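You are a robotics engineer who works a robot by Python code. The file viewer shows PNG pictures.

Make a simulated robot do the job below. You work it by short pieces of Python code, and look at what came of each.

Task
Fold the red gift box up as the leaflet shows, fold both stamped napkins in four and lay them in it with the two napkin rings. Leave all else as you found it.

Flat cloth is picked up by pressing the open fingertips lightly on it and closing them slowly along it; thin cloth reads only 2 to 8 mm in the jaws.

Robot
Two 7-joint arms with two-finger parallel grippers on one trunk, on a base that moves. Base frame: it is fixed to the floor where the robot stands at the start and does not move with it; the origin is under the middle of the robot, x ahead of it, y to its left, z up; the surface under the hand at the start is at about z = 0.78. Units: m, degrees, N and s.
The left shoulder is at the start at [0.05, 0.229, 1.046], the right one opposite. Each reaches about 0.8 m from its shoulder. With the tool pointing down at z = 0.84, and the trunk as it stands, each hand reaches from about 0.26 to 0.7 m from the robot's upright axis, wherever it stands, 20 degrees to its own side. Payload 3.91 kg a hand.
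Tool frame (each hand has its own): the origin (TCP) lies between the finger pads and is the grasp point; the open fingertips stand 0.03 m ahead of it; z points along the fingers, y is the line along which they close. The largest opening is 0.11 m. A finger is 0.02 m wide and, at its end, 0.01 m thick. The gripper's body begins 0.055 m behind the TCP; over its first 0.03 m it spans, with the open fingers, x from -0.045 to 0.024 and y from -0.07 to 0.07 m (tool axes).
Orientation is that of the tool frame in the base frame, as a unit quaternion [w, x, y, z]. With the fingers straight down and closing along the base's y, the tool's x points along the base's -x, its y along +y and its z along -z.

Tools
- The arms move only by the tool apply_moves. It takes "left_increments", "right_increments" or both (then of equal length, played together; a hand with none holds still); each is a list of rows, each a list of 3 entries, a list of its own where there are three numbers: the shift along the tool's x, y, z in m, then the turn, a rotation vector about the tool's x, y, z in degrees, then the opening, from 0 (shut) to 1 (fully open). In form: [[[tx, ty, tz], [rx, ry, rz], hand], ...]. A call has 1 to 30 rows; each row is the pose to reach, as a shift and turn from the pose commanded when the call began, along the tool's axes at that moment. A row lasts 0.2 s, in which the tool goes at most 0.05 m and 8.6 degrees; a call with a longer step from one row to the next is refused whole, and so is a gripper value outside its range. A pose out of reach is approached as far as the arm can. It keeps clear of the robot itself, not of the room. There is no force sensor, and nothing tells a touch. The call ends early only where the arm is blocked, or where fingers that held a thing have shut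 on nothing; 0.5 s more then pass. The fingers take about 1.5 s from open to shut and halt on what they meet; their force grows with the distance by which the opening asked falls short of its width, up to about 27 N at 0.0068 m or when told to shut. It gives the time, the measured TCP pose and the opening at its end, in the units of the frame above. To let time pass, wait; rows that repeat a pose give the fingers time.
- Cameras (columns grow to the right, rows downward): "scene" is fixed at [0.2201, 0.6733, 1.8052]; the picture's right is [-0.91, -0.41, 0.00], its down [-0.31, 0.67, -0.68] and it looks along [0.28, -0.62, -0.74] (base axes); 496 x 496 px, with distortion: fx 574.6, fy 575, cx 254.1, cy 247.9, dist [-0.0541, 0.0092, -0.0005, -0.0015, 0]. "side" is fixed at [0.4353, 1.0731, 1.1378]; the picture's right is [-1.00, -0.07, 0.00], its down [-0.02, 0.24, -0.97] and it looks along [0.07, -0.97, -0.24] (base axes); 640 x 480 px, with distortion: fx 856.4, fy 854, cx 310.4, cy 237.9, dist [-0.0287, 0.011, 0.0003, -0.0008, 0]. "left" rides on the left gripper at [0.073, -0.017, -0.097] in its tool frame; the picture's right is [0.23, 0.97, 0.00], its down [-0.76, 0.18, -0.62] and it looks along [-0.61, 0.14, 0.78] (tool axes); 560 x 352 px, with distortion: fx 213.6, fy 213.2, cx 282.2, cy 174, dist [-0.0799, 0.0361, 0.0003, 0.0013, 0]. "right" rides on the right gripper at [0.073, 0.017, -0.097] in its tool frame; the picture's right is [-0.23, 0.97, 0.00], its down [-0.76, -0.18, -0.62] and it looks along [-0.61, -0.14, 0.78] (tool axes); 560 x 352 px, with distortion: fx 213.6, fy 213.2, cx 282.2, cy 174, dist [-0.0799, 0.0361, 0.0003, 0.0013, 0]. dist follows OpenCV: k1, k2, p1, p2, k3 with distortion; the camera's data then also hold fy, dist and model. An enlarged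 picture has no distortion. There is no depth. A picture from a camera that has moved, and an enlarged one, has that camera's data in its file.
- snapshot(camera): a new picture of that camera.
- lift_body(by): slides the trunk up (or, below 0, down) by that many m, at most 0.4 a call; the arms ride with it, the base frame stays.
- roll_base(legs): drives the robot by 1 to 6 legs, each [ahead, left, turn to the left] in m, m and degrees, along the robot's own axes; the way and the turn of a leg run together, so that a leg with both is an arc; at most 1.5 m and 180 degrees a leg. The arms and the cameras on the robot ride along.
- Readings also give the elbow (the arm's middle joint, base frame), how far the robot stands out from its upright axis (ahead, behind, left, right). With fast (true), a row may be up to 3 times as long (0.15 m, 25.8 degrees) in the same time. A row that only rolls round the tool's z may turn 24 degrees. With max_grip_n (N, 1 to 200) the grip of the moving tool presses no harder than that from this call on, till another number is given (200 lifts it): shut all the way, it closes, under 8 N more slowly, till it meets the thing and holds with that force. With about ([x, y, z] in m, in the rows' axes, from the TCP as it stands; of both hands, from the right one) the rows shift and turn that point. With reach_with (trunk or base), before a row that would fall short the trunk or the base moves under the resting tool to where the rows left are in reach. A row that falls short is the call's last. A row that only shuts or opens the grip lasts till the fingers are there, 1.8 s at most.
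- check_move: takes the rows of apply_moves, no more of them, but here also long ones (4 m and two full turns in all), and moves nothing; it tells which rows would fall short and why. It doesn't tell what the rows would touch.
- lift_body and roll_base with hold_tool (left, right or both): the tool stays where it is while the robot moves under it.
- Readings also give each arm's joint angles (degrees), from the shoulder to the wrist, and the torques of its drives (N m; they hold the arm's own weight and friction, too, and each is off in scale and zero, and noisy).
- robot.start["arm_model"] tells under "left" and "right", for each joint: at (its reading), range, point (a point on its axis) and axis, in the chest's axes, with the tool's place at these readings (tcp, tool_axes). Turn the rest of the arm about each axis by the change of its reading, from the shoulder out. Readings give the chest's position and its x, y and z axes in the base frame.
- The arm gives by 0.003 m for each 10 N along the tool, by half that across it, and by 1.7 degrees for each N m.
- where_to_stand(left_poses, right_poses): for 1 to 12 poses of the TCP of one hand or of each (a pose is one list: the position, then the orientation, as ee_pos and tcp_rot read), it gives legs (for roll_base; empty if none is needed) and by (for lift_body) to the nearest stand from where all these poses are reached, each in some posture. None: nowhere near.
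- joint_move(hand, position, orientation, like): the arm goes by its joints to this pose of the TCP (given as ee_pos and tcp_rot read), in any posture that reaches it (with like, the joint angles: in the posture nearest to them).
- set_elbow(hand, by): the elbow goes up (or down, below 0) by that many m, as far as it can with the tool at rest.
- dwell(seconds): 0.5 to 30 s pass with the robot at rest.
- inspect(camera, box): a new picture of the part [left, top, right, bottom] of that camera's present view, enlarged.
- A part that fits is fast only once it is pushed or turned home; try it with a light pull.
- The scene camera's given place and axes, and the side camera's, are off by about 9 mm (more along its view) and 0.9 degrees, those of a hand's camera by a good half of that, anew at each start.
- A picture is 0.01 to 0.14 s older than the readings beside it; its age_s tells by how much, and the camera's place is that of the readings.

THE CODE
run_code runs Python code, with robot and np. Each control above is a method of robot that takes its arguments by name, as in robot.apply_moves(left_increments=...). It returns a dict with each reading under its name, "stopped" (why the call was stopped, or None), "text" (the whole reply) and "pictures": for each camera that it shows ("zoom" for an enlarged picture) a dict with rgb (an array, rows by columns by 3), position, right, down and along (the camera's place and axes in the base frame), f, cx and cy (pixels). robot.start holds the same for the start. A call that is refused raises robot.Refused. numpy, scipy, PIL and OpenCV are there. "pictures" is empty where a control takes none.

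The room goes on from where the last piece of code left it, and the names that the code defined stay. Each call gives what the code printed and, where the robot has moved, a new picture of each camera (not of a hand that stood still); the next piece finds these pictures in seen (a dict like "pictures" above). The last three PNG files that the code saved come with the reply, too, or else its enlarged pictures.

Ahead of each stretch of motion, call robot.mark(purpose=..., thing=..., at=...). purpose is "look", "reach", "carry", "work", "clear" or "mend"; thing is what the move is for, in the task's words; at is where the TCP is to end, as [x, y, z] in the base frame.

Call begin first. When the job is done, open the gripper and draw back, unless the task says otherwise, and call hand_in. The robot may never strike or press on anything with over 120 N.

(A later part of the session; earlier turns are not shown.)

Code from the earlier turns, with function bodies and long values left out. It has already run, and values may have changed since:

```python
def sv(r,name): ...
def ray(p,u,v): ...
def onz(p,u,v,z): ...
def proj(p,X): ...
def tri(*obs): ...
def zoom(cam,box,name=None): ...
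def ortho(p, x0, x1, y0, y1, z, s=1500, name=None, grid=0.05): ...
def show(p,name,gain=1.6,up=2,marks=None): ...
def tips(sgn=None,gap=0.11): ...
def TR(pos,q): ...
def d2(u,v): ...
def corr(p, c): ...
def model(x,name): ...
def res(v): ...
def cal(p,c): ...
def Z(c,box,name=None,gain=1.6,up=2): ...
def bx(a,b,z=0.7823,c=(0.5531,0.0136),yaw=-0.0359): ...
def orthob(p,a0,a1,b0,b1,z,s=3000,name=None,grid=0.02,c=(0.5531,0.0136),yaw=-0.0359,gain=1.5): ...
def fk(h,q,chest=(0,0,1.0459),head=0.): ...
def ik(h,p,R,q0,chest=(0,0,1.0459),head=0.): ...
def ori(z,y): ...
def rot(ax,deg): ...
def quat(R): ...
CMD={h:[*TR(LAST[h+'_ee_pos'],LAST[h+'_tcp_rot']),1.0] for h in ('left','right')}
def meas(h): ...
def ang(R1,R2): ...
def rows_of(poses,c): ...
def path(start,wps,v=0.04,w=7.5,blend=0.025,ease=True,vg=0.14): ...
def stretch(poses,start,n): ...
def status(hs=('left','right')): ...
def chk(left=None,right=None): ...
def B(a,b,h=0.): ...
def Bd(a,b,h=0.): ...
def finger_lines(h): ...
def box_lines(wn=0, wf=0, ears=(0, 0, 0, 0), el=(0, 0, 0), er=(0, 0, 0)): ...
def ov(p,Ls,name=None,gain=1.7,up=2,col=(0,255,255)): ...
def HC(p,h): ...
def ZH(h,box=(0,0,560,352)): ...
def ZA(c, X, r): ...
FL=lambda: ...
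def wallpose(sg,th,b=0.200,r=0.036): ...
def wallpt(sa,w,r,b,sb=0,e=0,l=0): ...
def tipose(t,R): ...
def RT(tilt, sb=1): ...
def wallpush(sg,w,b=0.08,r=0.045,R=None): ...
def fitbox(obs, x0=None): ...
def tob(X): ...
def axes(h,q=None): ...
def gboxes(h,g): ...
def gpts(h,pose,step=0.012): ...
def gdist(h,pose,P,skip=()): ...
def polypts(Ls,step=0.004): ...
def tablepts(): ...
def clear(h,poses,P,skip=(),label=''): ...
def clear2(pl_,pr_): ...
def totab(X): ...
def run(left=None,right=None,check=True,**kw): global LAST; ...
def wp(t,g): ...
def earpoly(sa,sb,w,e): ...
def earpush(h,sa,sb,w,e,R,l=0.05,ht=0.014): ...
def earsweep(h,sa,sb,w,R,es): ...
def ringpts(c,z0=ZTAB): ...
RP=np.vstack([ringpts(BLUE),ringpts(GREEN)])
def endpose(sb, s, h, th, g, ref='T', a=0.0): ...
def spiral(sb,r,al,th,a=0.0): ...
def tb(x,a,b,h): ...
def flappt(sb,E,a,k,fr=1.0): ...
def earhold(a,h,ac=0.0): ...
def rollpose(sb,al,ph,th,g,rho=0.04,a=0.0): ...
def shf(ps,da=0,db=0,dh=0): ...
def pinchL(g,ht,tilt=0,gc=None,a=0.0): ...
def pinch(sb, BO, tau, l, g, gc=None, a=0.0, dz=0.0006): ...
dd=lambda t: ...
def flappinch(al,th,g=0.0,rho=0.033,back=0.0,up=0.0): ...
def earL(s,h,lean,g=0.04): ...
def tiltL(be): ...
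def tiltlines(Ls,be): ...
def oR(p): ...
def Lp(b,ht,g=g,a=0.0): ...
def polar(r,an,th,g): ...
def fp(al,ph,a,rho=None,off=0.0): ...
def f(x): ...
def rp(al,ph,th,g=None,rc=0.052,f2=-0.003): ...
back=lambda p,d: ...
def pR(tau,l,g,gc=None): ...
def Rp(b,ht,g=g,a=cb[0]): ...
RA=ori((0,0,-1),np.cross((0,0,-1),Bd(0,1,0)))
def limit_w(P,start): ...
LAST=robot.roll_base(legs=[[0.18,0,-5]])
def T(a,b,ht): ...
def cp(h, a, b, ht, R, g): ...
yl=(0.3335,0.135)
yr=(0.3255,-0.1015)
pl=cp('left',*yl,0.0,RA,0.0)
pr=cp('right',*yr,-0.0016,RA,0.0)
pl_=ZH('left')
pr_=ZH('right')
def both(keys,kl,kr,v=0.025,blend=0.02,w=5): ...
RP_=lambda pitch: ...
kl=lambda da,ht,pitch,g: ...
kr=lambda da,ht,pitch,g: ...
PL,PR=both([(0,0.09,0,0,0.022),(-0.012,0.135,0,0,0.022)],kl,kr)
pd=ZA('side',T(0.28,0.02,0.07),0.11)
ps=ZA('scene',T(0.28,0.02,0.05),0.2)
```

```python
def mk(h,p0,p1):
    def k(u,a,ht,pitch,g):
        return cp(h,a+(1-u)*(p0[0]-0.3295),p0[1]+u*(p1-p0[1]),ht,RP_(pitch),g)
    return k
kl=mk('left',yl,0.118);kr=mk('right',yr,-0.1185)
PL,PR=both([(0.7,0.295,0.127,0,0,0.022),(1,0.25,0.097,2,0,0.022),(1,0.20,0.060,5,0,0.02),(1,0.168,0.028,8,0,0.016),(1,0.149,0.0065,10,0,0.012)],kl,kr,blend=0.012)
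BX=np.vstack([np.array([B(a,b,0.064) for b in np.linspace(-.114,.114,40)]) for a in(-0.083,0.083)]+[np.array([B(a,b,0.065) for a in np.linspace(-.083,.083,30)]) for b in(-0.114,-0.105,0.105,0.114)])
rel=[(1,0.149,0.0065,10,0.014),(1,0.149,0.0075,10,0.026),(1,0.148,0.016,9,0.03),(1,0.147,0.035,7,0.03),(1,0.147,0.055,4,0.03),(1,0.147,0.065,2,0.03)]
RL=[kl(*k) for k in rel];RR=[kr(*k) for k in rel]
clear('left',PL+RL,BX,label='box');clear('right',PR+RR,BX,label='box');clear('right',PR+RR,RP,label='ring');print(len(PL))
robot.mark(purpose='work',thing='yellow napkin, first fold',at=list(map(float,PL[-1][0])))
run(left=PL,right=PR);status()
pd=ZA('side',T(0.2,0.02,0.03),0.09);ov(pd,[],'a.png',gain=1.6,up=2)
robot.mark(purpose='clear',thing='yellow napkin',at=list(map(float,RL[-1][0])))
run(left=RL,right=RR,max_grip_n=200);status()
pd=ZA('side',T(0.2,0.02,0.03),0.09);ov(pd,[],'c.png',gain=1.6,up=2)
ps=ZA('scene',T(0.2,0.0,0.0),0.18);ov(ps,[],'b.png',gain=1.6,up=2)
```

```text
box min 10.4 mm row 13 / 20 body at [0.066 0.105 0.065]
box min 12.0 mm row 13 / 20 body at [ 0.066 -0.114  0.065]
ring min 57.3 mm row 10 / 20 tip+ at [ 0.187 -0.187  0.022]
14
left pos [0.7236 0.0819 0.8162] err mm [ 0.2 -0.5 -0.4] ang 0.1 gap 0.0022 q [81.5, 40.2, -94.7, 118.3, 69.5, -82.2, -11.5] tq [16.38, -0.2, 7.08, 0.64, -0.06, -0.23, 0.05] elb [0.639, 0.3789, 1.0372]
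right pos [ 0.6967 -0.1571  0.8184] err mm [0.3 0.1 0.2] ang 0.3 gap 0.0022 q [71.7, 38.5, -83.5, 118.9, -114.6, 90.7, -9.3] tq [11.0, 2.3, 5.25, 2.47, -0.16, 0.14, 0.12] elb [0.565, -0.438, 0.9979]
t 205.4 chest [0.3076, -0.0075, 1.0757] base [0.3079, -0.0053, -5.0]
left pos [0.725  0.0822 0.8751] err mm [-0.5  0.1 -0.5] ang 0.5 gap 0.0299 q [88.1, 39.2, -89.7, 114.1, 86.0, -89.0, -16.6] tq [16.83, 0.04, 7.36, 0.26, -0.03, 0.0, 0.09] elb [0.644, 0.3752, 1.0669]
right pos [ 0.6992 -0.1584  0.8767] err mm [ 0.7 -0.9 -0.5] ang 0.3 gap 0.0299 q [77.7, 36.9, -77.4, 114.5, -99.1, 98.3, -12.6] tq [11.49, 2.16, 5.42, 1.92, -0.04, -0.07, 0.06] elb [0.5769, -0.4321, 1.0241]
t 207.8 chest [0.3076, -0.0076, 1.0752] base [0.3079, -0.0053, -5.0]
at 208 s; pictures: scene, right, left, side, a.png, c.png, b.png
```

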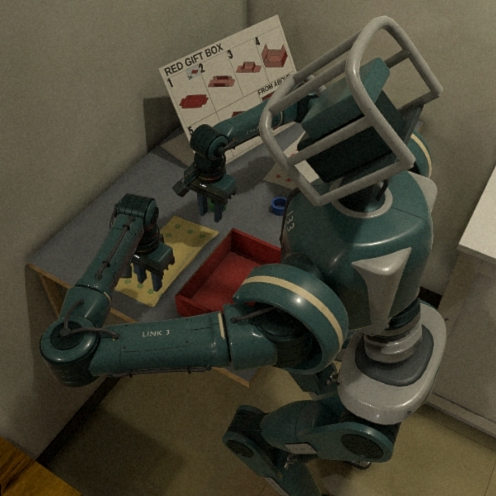

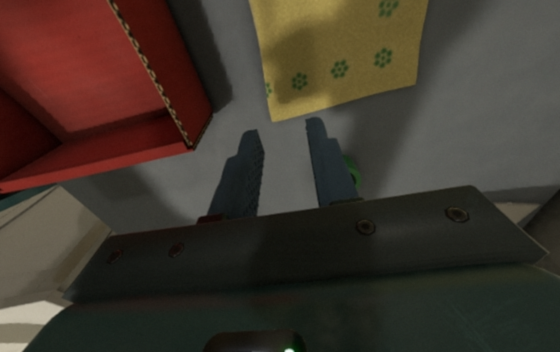

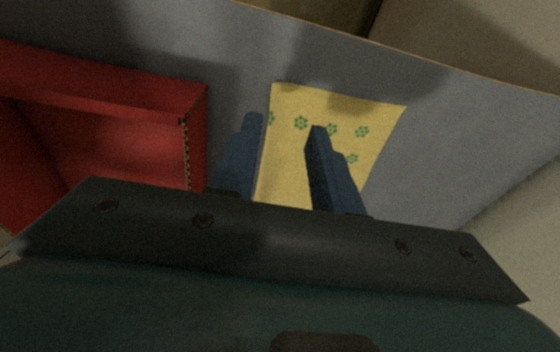

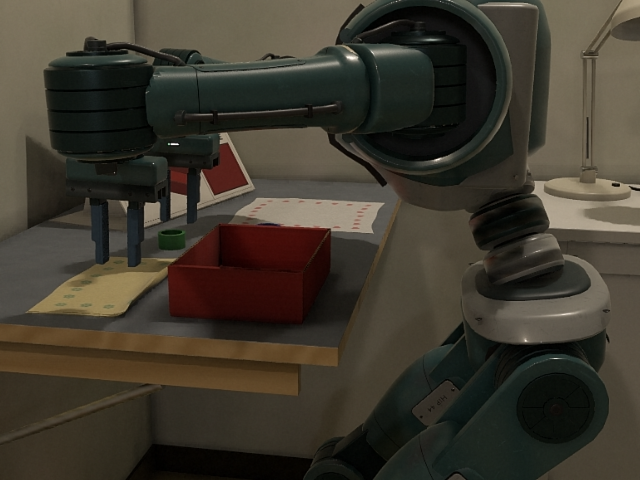

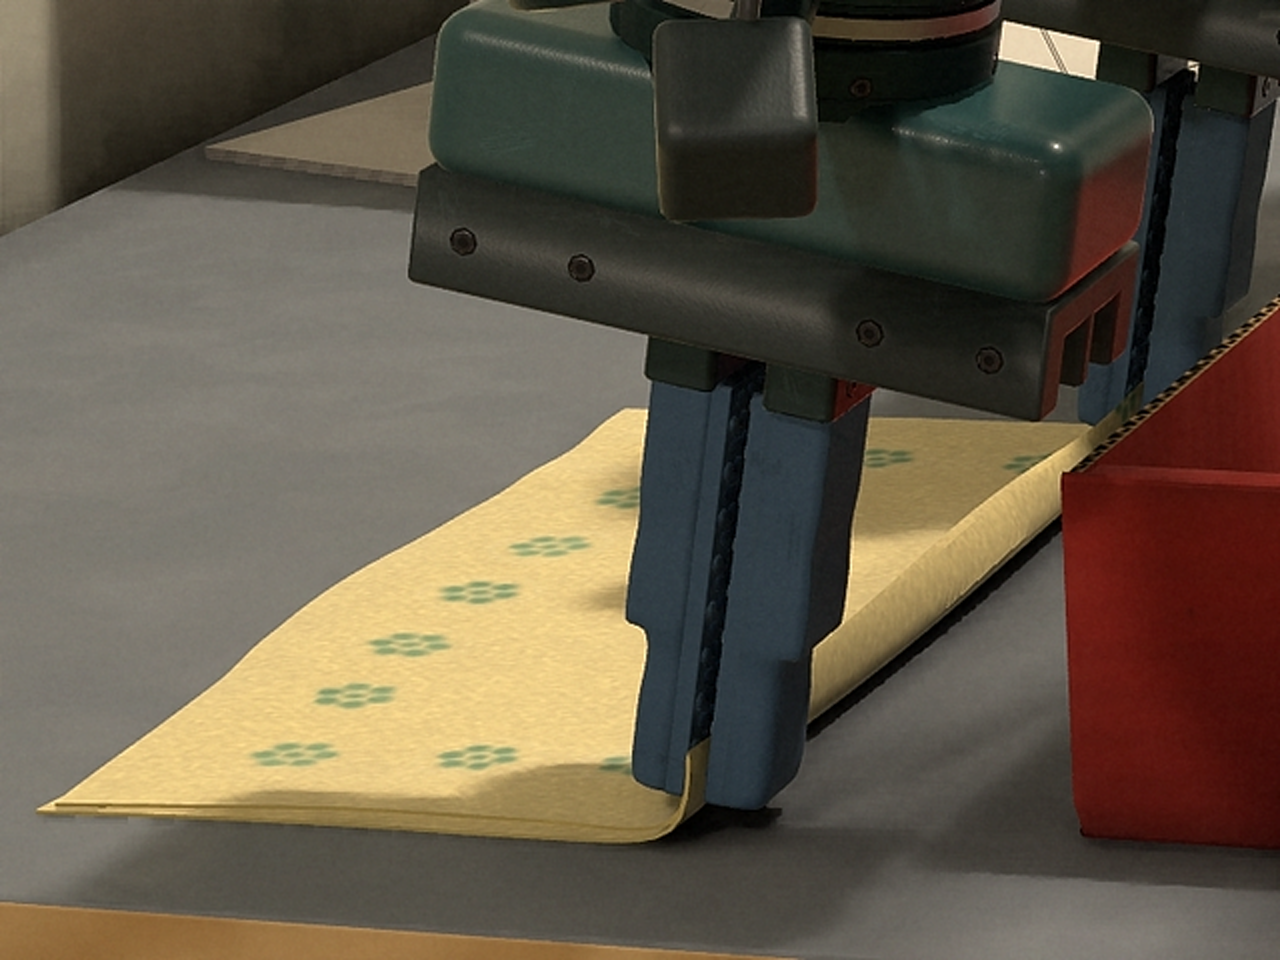

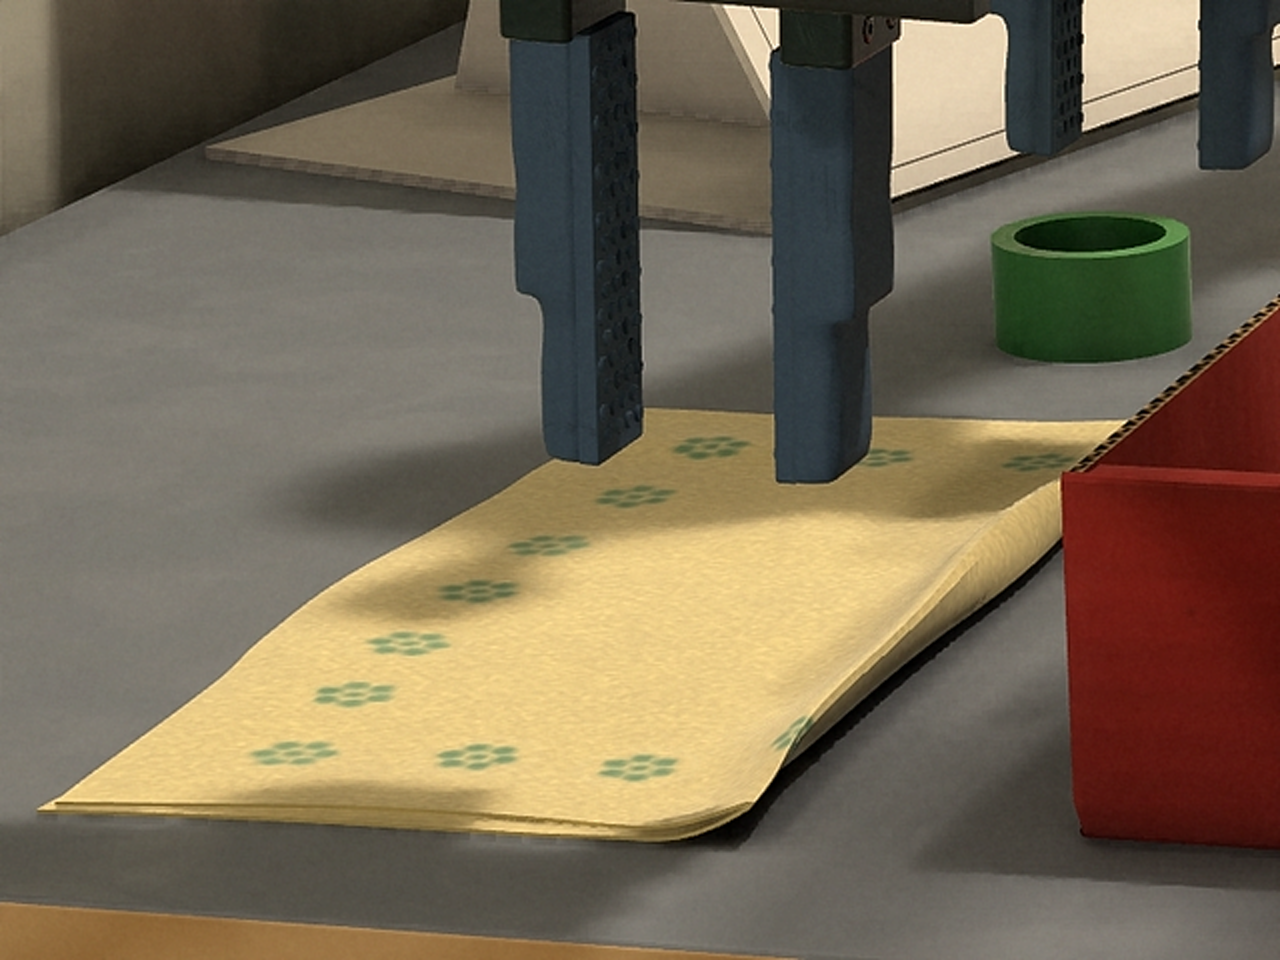

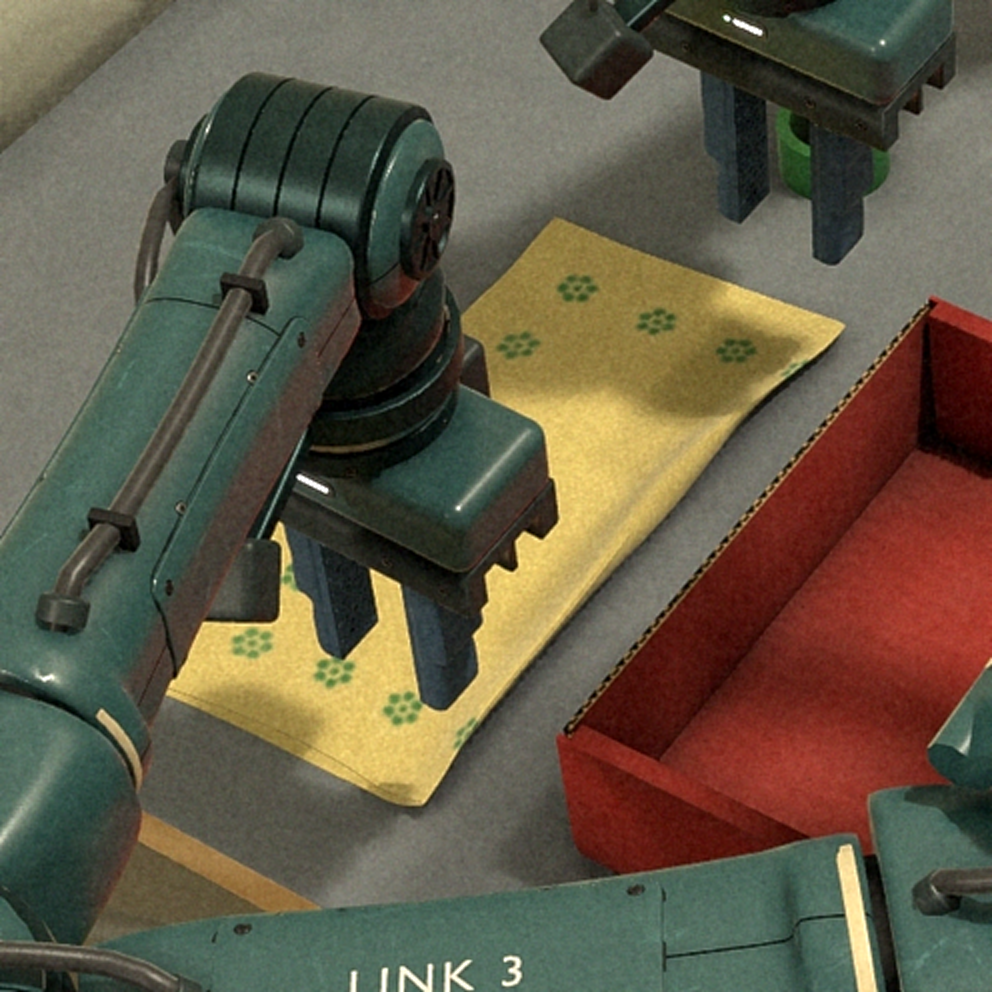

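```python
for nm,p,uv,z in (('far-right',ps,(556,218),.782),('near-right',ps,(845,325),.786),('near-left',ps,(422,806),.786),('fold mid',ps,(640,540),.785),('fold mid',ps,(690,478),.785),('fold mid',ps,(560,630),.785),('far-left b',pd,(38,808),.781),('far-left t',pd,(55,803),.782),('far e',pd,(340,578),.782),('far e',pd,(240,660),.782),('far e',pd,(450,515),.782),('far e',pd,(395,548),.782),('near-left',pd,(752,803),.786)):
    print(nm,tob(onz(p,*d2(*uv),z)).round(4)[:2])
RN=ori((0,0,-1),Bd(0,1,0));RF=ori((0,0,-1),Bd(0,-1,0))
def RR2(h,lean,pitch=0):
    # left: far hand, camera toward +a; right: near hand.  pitch>0: bodies lean toward +b
    R=rot(Bd(0,1,0),lean)@RF if h=='left' else rot(Bd(0,1,0),-lean)@RN
    return rot(Bd(1,0,0),-pitch)@R
print(RR2('left',14)[:,[0,2]].T.round(2),RR2('right',14)[:,[0,2]].T.round(2))
def segd(p,q,r,s):
    t=np.linspace(0,1,25)[:,None];A=p+t*(q-p);Bq=r+t*(s-r);return np.linalg.norm(A[:,None]-Bq[None],axis=2).min()
def armgap(pl,pr,chest=None,head=None):
    chest=np.array(LAST['chest position']) if chest is None else np.array(chest);head=LAST['robot x, y, heading'][2] if head is None else head
    J={}
    for h,p in(('left',pl),('right',pr)):
        q,e1,e2=ik(h,p[0],p[1],np.array(LAST[h+'_joint angles']),chest,head);J[h]=fk(h,q,chest,head)[2];print(h,q.round(0),'err',round(e1,1),round(e2,1),'elb',J[h][3].round(3))
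    print('forearm axes gap %.3f'%segd(J['left'][3],J['left'][5],J['right'][3],J['right'][5]))
pl=cp('left',0.246,0,0.003,RR2('left',14),0.045);pr=cp('right',0.157,0,0.003,RR2('right',14),0.045)
armgap(pl,pr);clear2([pl],[pr]);chk(left=[pl],right=[pr])
pl=cp('left',0.045,0.053,0.007,RR2('left',14,6),0.026);pr=cp('right',-0.045,0.053,0.007,RR2('right',14,6),0.026)
armgap(pl,pr,(0.18,0.005,1.075),-5);clear('left',[pl],BX);clear('right',[pr],BX)
```

```text
far-right [ 0.2662 -0.1259]
near-right [ 0.136  -0.1321]
near-left [0.138  0.1283]
fold mid [ 0.1424 -0.0062]
fold mid [ 0.1436 -0.0397]
fold mid [0.1429 0.0421]
far-left b [0.2653 0.1352]
far-left t [0.2622 0.1349]
far e [0.272  0.0023]
far e [0.2675 0.054 ]
far e [ 0.2693 -0.042 ]
far e [ 0.2702 -0.0185]
near-left [0.1393 0.1234]
[[ 0.96 -0.11 -0.24]
 [-0.24  0.03 -0.97]] [[-0.96  0.11 -0.24]
 [ 0.24 -0.03 -0.97]]
left [  80.    3.  -88.   54.   92.  -94. -130.] err 0.0 0.0 elb [0.682 0.185 1.024]
right [  82.   16.  -96.  106. -113.   85.  -86.] err 0.0 0.0 elb [ 0.631 -0.331  1.033]
forearm axes gap 0.144
hands: min 45.0 mm ('side', 0, array([ 0.179, -0.029,  0.101]))
1 rows: every row is in reach
left [  78.   25.  -87.   88.   94.  -89. -120.] err 0.0 0.0 elb [0.542 0.315 1.016]
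right [  83.   -0.  -98.  105. -110.   94.  -73.] err 0.0 0.0 elb [ 0.518 -0.233  1.034]
forearm axes gap 0.168
 min 5.2 mm row 0 / 1 car- at [0.072 0.105 0.065]
 min 9.2 mm row 0 / 1 car+ at [-0.083  0.096  0.064]
at 208 s; pictures: scene, side
```

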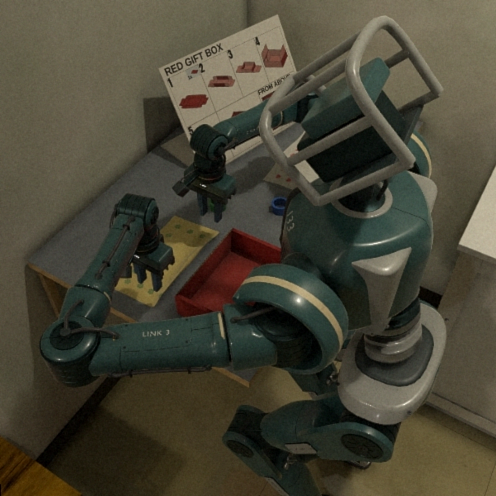

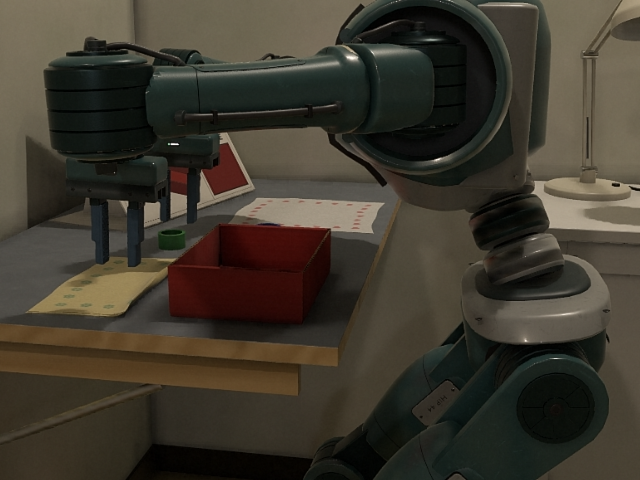

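```python
LEAN=12.5
sl=(0.247,0.0035);sr=(0.162,-0.0015);g=0.045
tl=cp('left',*sl,0.028,RR2('left',LEAN),g);tr=cp('right',*sr,0.028,RR2('right',LEAN),g)
ml=cp('left',0.215,0.095,0.075,rot(Bd(0,1,0),7)@rot((0,0,1),-52)@RA,0.04);mr=cp('right',0.155,-0.095,0.075,rot(Bd(0,1,0),-7)@rot((0,0,1),52)@RA,0.04)
PL=path(CMD['left'],[ml,cp('left',*sl,0.05,RR2('left',LEAN),g),tl],w=8.3,v=0.03,blend=0.02)
PR=path(CMD['right'],[mr,cp('right',*sr,0.05,RR2('right',LEAN),g),tr],w=8.3,v=0.03,blend=0.02)
n=max(len(PL),len(PR));PL=stretch(PL,CMD['left'],n);PR=stretch(PR,CMD['right'],n);print(n)
clear2(PL,PR);clear('left',PL,BX);clear('right',PR,BX);clear('right',PR,RP)
robot.mark(purpose='reach',thing='yellow napkin',at=list(map(float,PL[-1][0])))
run(left=PL,right=PR);status()
SL=[np.array([T(*q,0.002) for q in ((0.2662,-0.1259),(0.136,-0.1321),(0.1385,0.127),(0.2635,0.135),(0.2662,-0.1259))]),np.array([T(*sl,0.002),T(*sr,0.002)])]
pl_=ZH('left');ov(pl_,SL,'a.png',gain=1.5,up=2)
pr_=ZH('right');ov(pr_,SL,'b.png',gain=1.5,up=2)
pd=ZA('side',T(0.2,0.0,0.04),0.08);ov(pd,SL+FL(),'c.png',gain=1.6,up=2)
```

```text
14
hands: min 21.7 mm ('side', 10, array([0.194, 0.   , 0.155]))
 min 40.3 mm row 0 / 14 mid- at [0.083 0.114 0.065]
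 min 37.4 mm row 2 / 14 tip- at [ 0.083 -0.114  0.065]
 min 74.7 mm row 0 / 14 tip+ at [ 0.187 -0.187  0.022]
left pos [ 0.8203 -0.044   0.8373] err mm [ 0.9 -0.2 -0.6] ang 0.2 gap 0.045 q [84.3, 4.7, -89.8, 57.7, 95.1, -94.4, -128.5] tq [22.86, -0.36, 6.27, 0.71, 0.15, -0.08, 0.13] elb [0.6849, 0.1951, 1.0409]
right pos [ 0.7227 -0.0425  0.8388] err mm [ 1.5 -0.2 -0.7] ang 0.1 gap 0.045 q [81.2, 16.4, -89.6, 105.4, -111.2, 90.4, -89.6] tq [12.34, 0.39, 5.69, 1.79, -0.22, -0.01, 0.18] elb [0.6301, -0.3339, 1.026]
t 211.1 chest [0.3077, -0.0078, 1.0721] base [0.3079, -0.0053, -5.0]
at 211 s; pictures: scene, right, left, side, a.png, b.png, c.png
```

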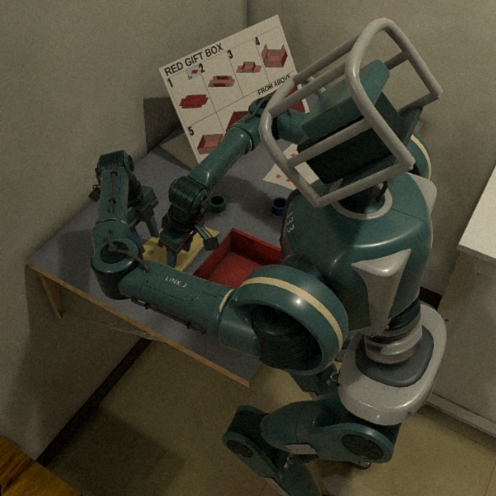

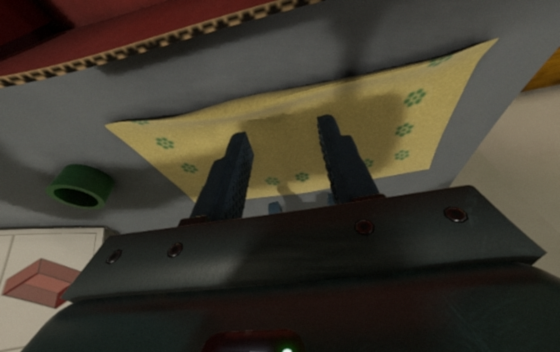

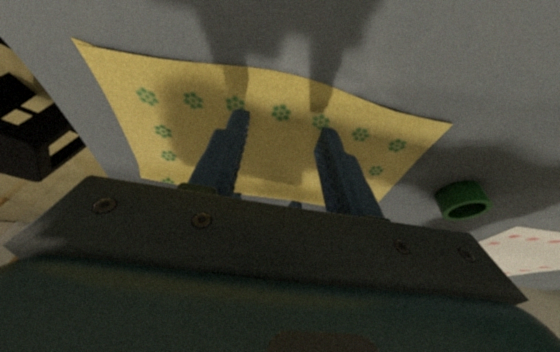

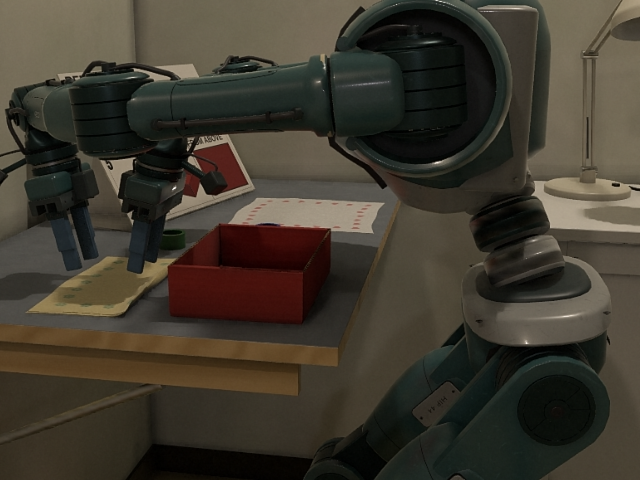

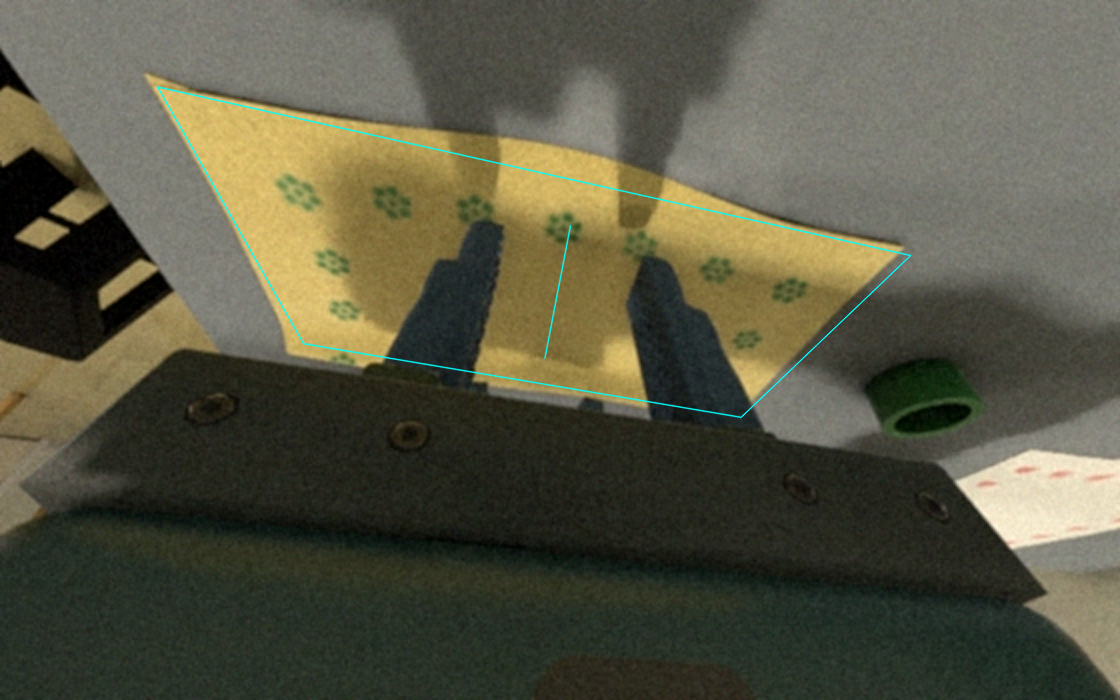

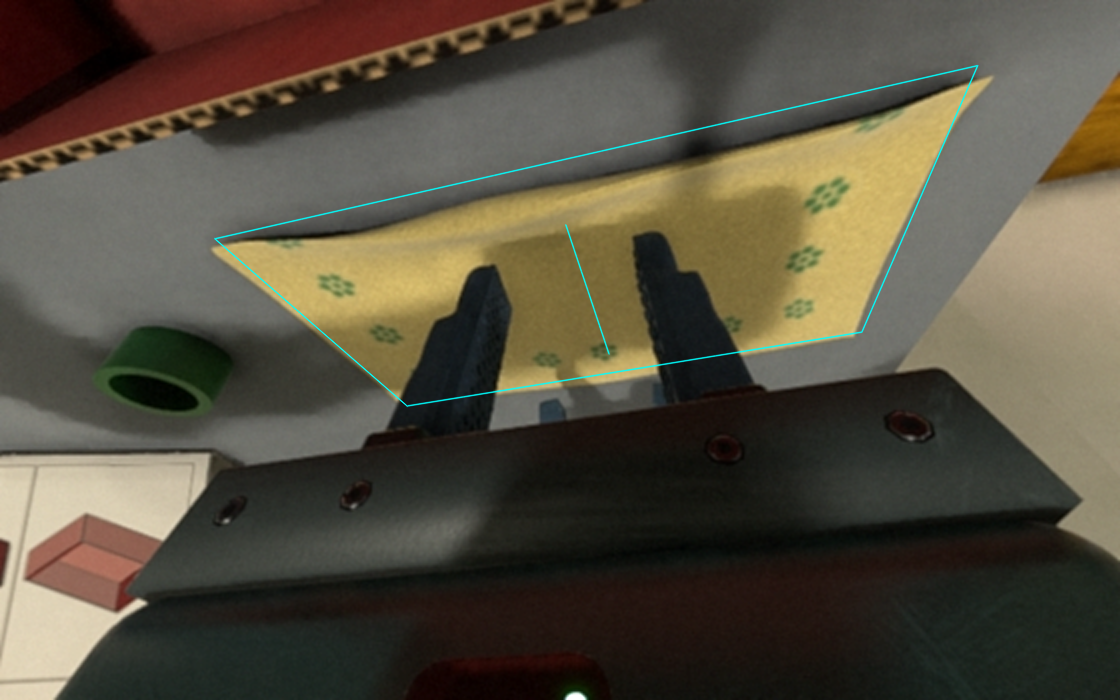

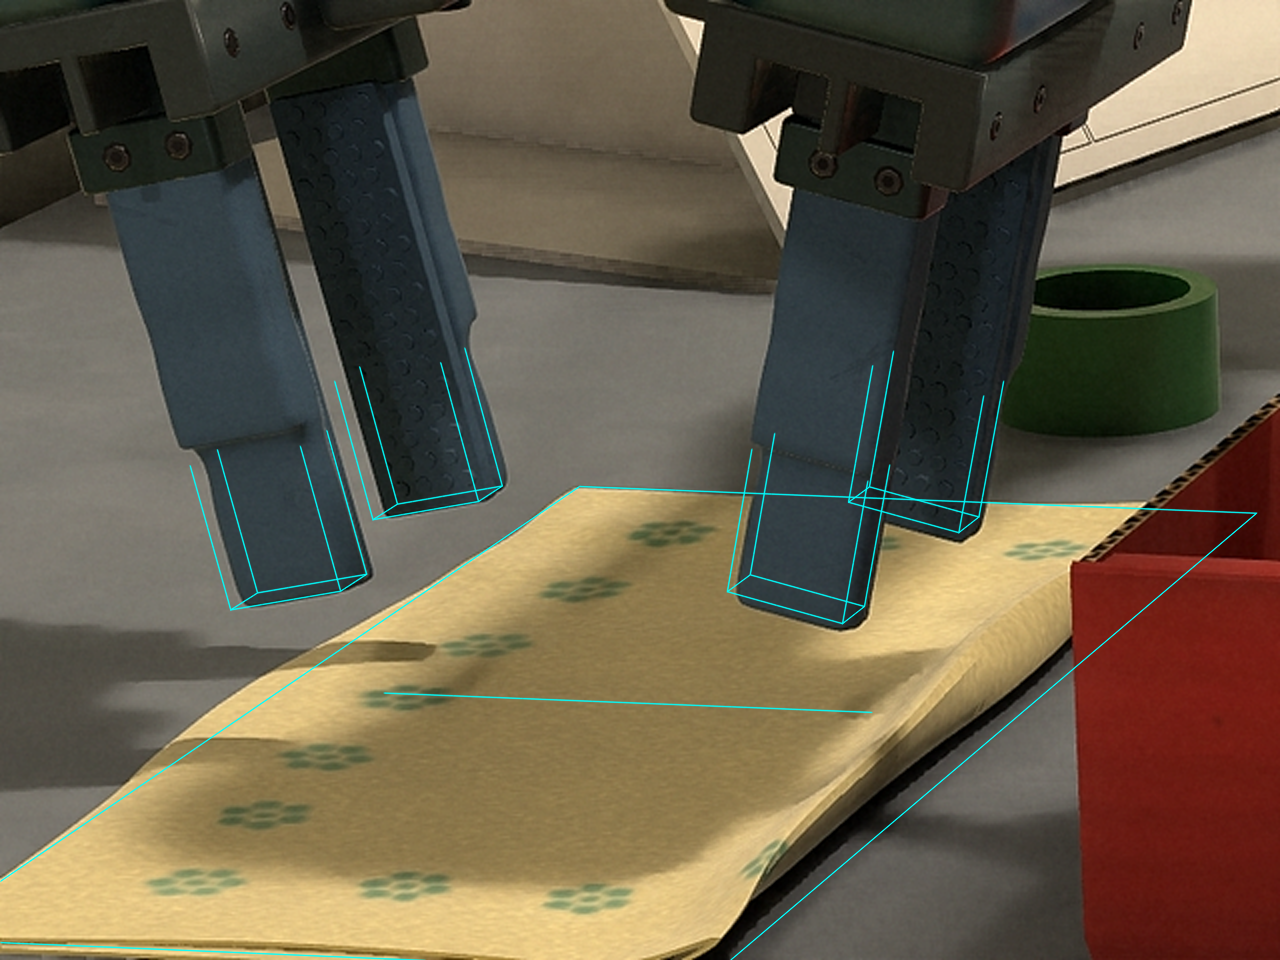

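```python
sl=(0.250,0.0062);sr=(0.166,-0.001)
PL=[cp('left',*sl,h_,RR2('left',LEAN),g) for h_ in (0.021,0.011,0.005,0.0022)]
PR=[cp('right',*sr,h_,RR2('right',LEAN),g) for h_ in (0.021,0.011,0.005,0.0016)]
clear('right',PR,BX);clear2(PL,PR)
run(left=PL,right=PR);status()
pl_=ZH('left',(160,40,400,191));ov(pl_,[],'a.png',gain=1.6,up=2)
```

```text
min 39.0 mm row 3 / 4 cam at [0.083 0.003 0.064]
hands: min 34.8 mm ('side', 3, array([0.191, 0.037, 0.099]))
left pos [ 0.8237 -0.0411  0.8142] err mm [1.  0.4 2.1] ang 0.3 gap 0.045 q [82.0, 4.2, -90.4, 55.7, 93.4, -92.6, -130.1] tq [20.53, -0.94, 4.67, 0.29, 0.02, 0.02, 0.1] elb [0.6842, 0.193, 1.0289]
right pos [ 0.7266 -0.0425  0.8148] err mm [ 1.3 -0.2  1.7] ang 0.2 gap 0.045 q [79.1, 16.2, -91.6, 103.5, -113.8, 87.9, -90.2] tq [11.34, 0.23, 4.57, 1.9, -0.05, -0.06, 0.14] elb [0.6292, -0.3319, 1.0139]
t 212.2 chest [0.3072, -0.0077, 1.0722] base [0.3079, -0.0053, -5.0]
at 212 s; pictures: scene, right, left, side, a.png
```

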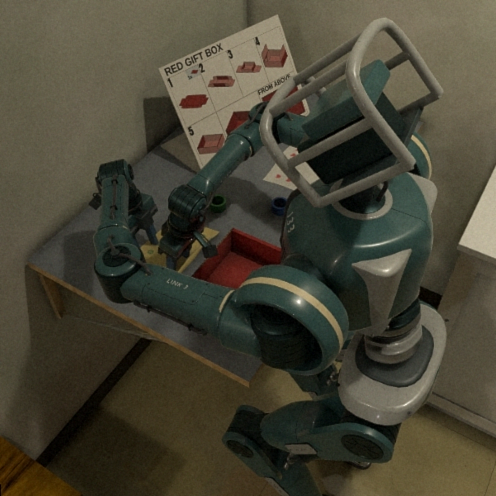

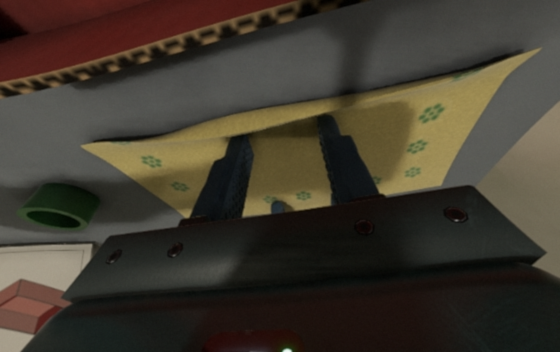

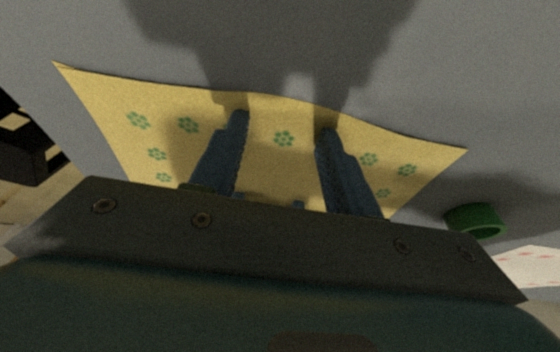

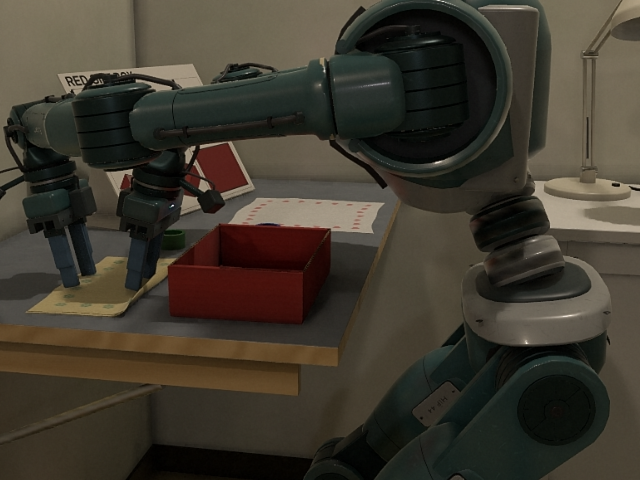

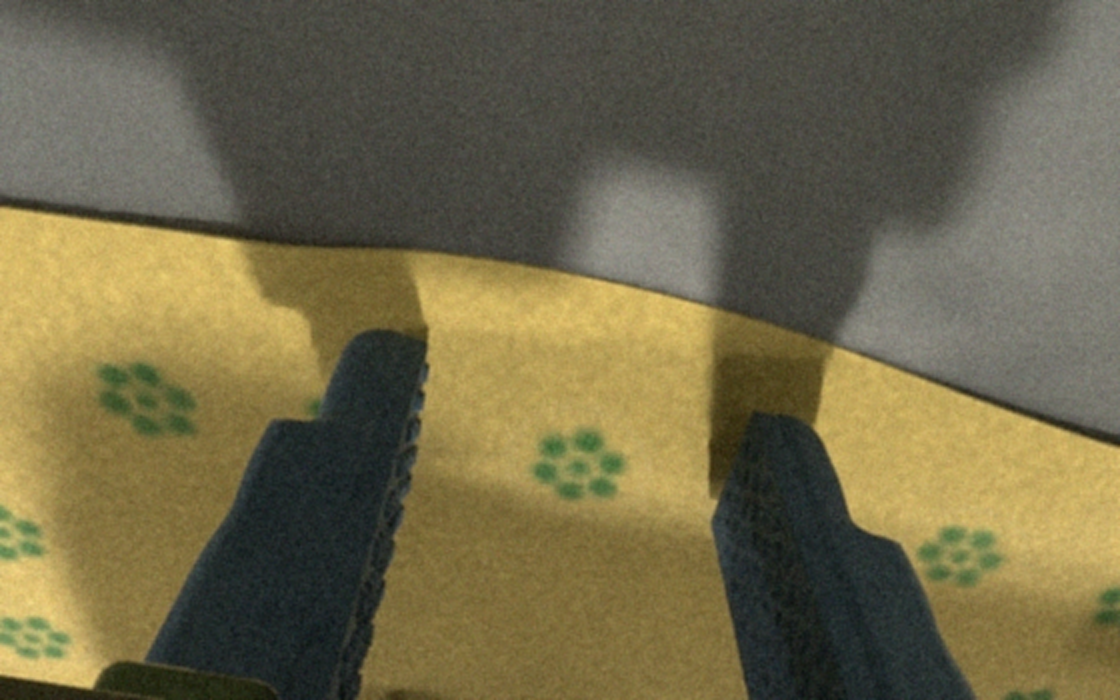

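```python
pl=(CMD['left'][0],CMD['left'][1],0.0);pr=(CMD['right'][0],CMD['right'][1],0.0)
run(left=[pl],right=[pr],max_grip_n=12);status()
pl_=ZH('left',(160,40,400,191));ov(pl_,[],'a.png',gain=1.6,up=2)
pr_=ZH('right',(160,40,400,191));ov(pr_,[],'b.png',gain=1.6,up=2)
pd=ZA('side',T(0.2,0.03,0.03),0.08);ov(pd,[],'c.png',gain=1.6,up=2)
```

```text
left pos [ 0.823  -0.0419  0.8137] err mm [ 0.3 -0.4  1.6] ang 0.2 gap 0.0036 q [81.9, 4.2, -90.3, 55.8, 93.3, -92.6, -129.8] tq [20.38, -0.41, 4.96, 0.35, 0.01, 0.12, 0.07] elb [0.6842, 0.193, 1.0289]
right pos [ 0.7271 -0.0426  0.8151] err mm [ 1.8 -0.3  2. ] ang 0.3 gap 0.0022 q [79.2, 16.2, -91.7, 103.6, -113.9, 87.9, -90.4] tq [10.42, 0.17, 3.83, 2.11, 0.34, 0.0, 0.1] elb [0.6289, -0.3319, 1.0149]
t 215.5 chest [0.3073, -0.0076, 1.072] base [0.3079, -0.0053, -5.0]
at 216 s; pictures: scene, right, left, side, a.png, b.png, c.png
```

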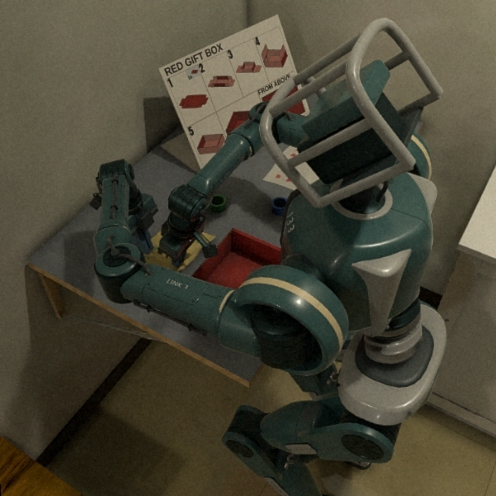

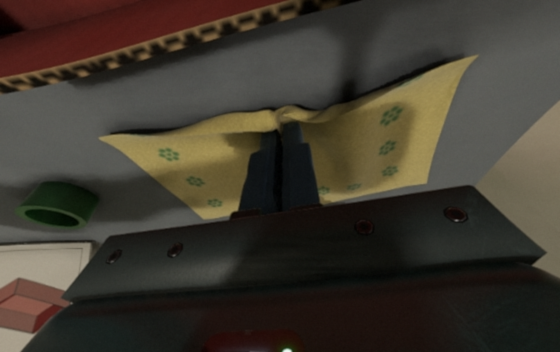

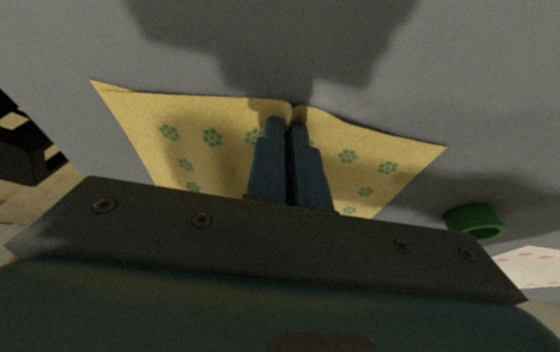

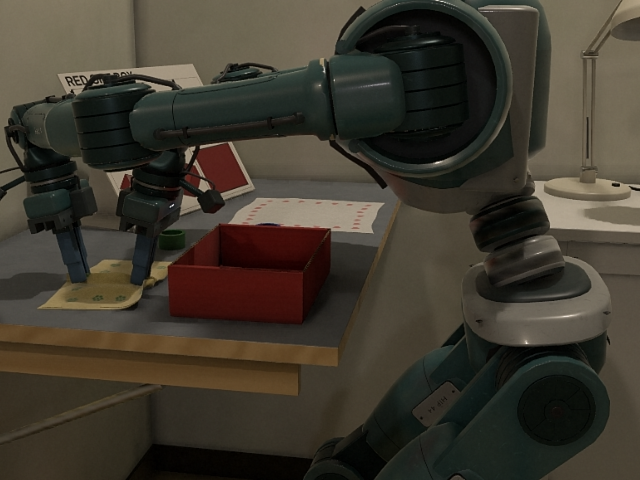

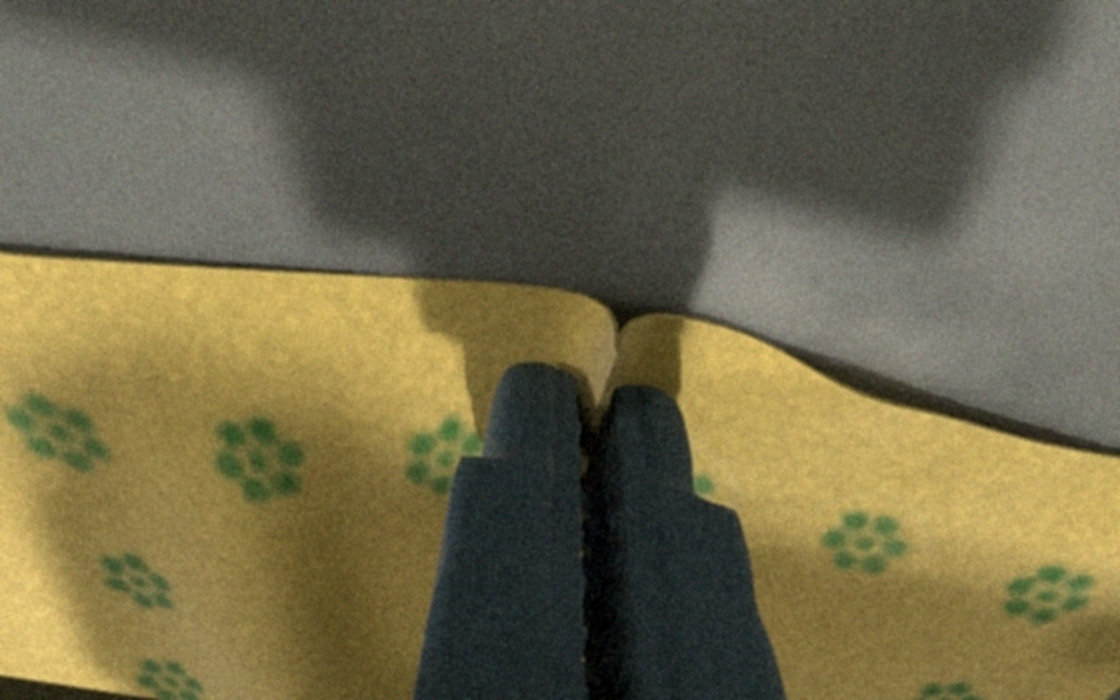

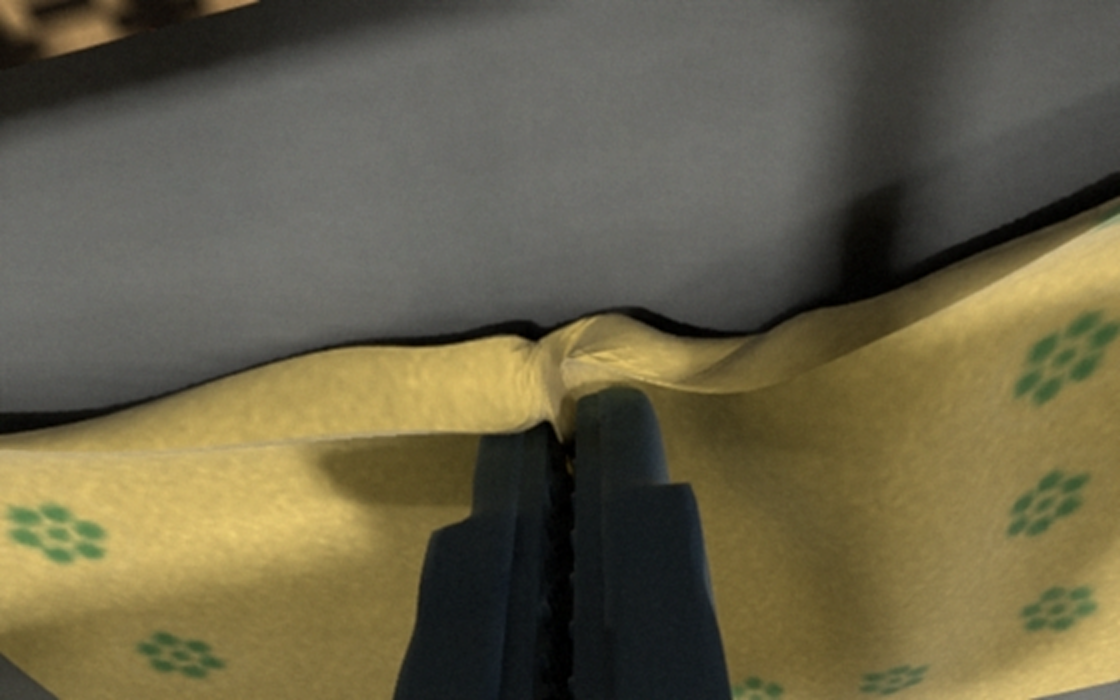

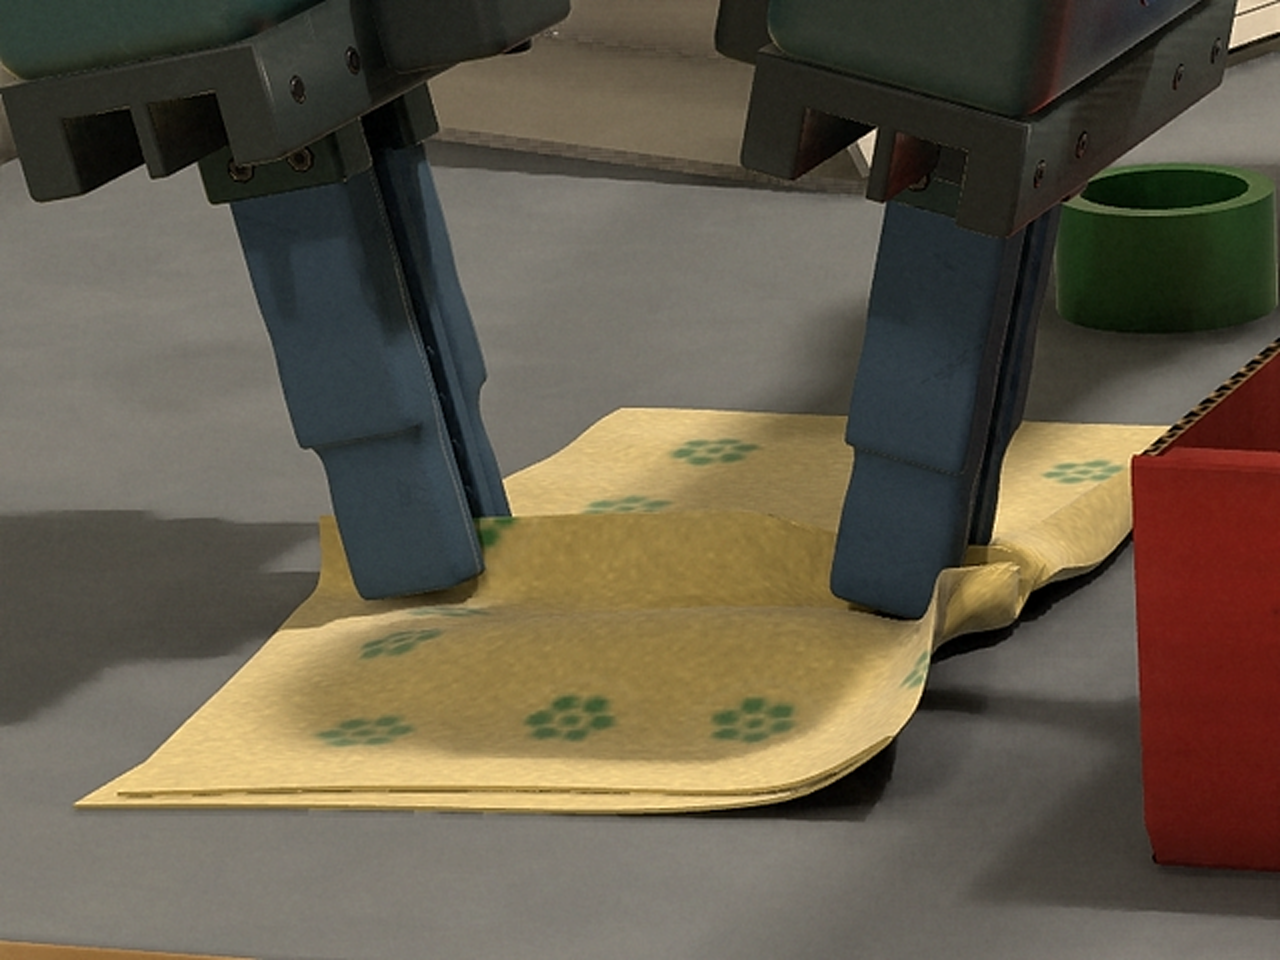

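```python
half=np.hypot(sl[0]-sr[0],sl[1]-sr[1])/2
ac0=(sl[0]+sr[0])/2;bc0=(sl[1]+sr[1])/2;db0=(sl[1]-sr[1])/2
def k2(h):
    s=1 if h=='left' else -1
    def k(ac,bc,sk,ht,pitch,g): return cp(h,ac+s*half,bc+s*sk*db0,ht,RR2(h,LEAN,pitch),g)
    return k
kl,kr=k2('left'),k2('right')
PL,PR=both([(ac0,bc0,1,0.11,0,0,0.022),(ac0-0.035,bc0-0.05,0,0.205,0,0,0.03)],kl,kr)
robot.mark(purpose='work',thing='yellow napkin, second fold',at=list(map(float,PL[-1][0])))
run(left=PL,right=PR);status()
pd=ZA('side',T(0.16,-0.03,0.13),0.11);ov(pd,[],'c.png',gain=1.6,up=2)
pl_=ZH('left');ov(pl_,[],'a.png',gain=1.5,up=2)
pr_=ZH('right');ov(pr_,[],'b.png',gain=1.5,up=2)
```

```text
left pos [ 0.7821 -0.0907  1.0148] err mm [ 0.1  0.1 -0.1] ang 0.2 gap 0.0036 q [102.1, -1.8, -84.6, 56.0, 108.3, -107.1, -119.7] tq [21.08, 1.08, 6.43, -0.19, 0.17, -0.06, 0.14] elb [0.675, 0.1612, 1.1422]
right pos [ 0.6862 -0.0849  1.0165] err mm [ 1.1 -0.5  0. ] ang 0.2 gap 0.0022 q [103.2, 24.3, -79.2, 113.4, -85.1, 100.3, -88.8] tq [11.55, 1.42, 5.33, -0.37, -0.12, 0.1, 0.16] elb [0.61, -0.373, 1.1448]
t 218.2 chest [0.3078, -0.0076, 1.0747] base [0.3079, -0.0053, -5.0]
at 219 s; pictures: scene, right, left, side, c.png, a.png, b.png
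```

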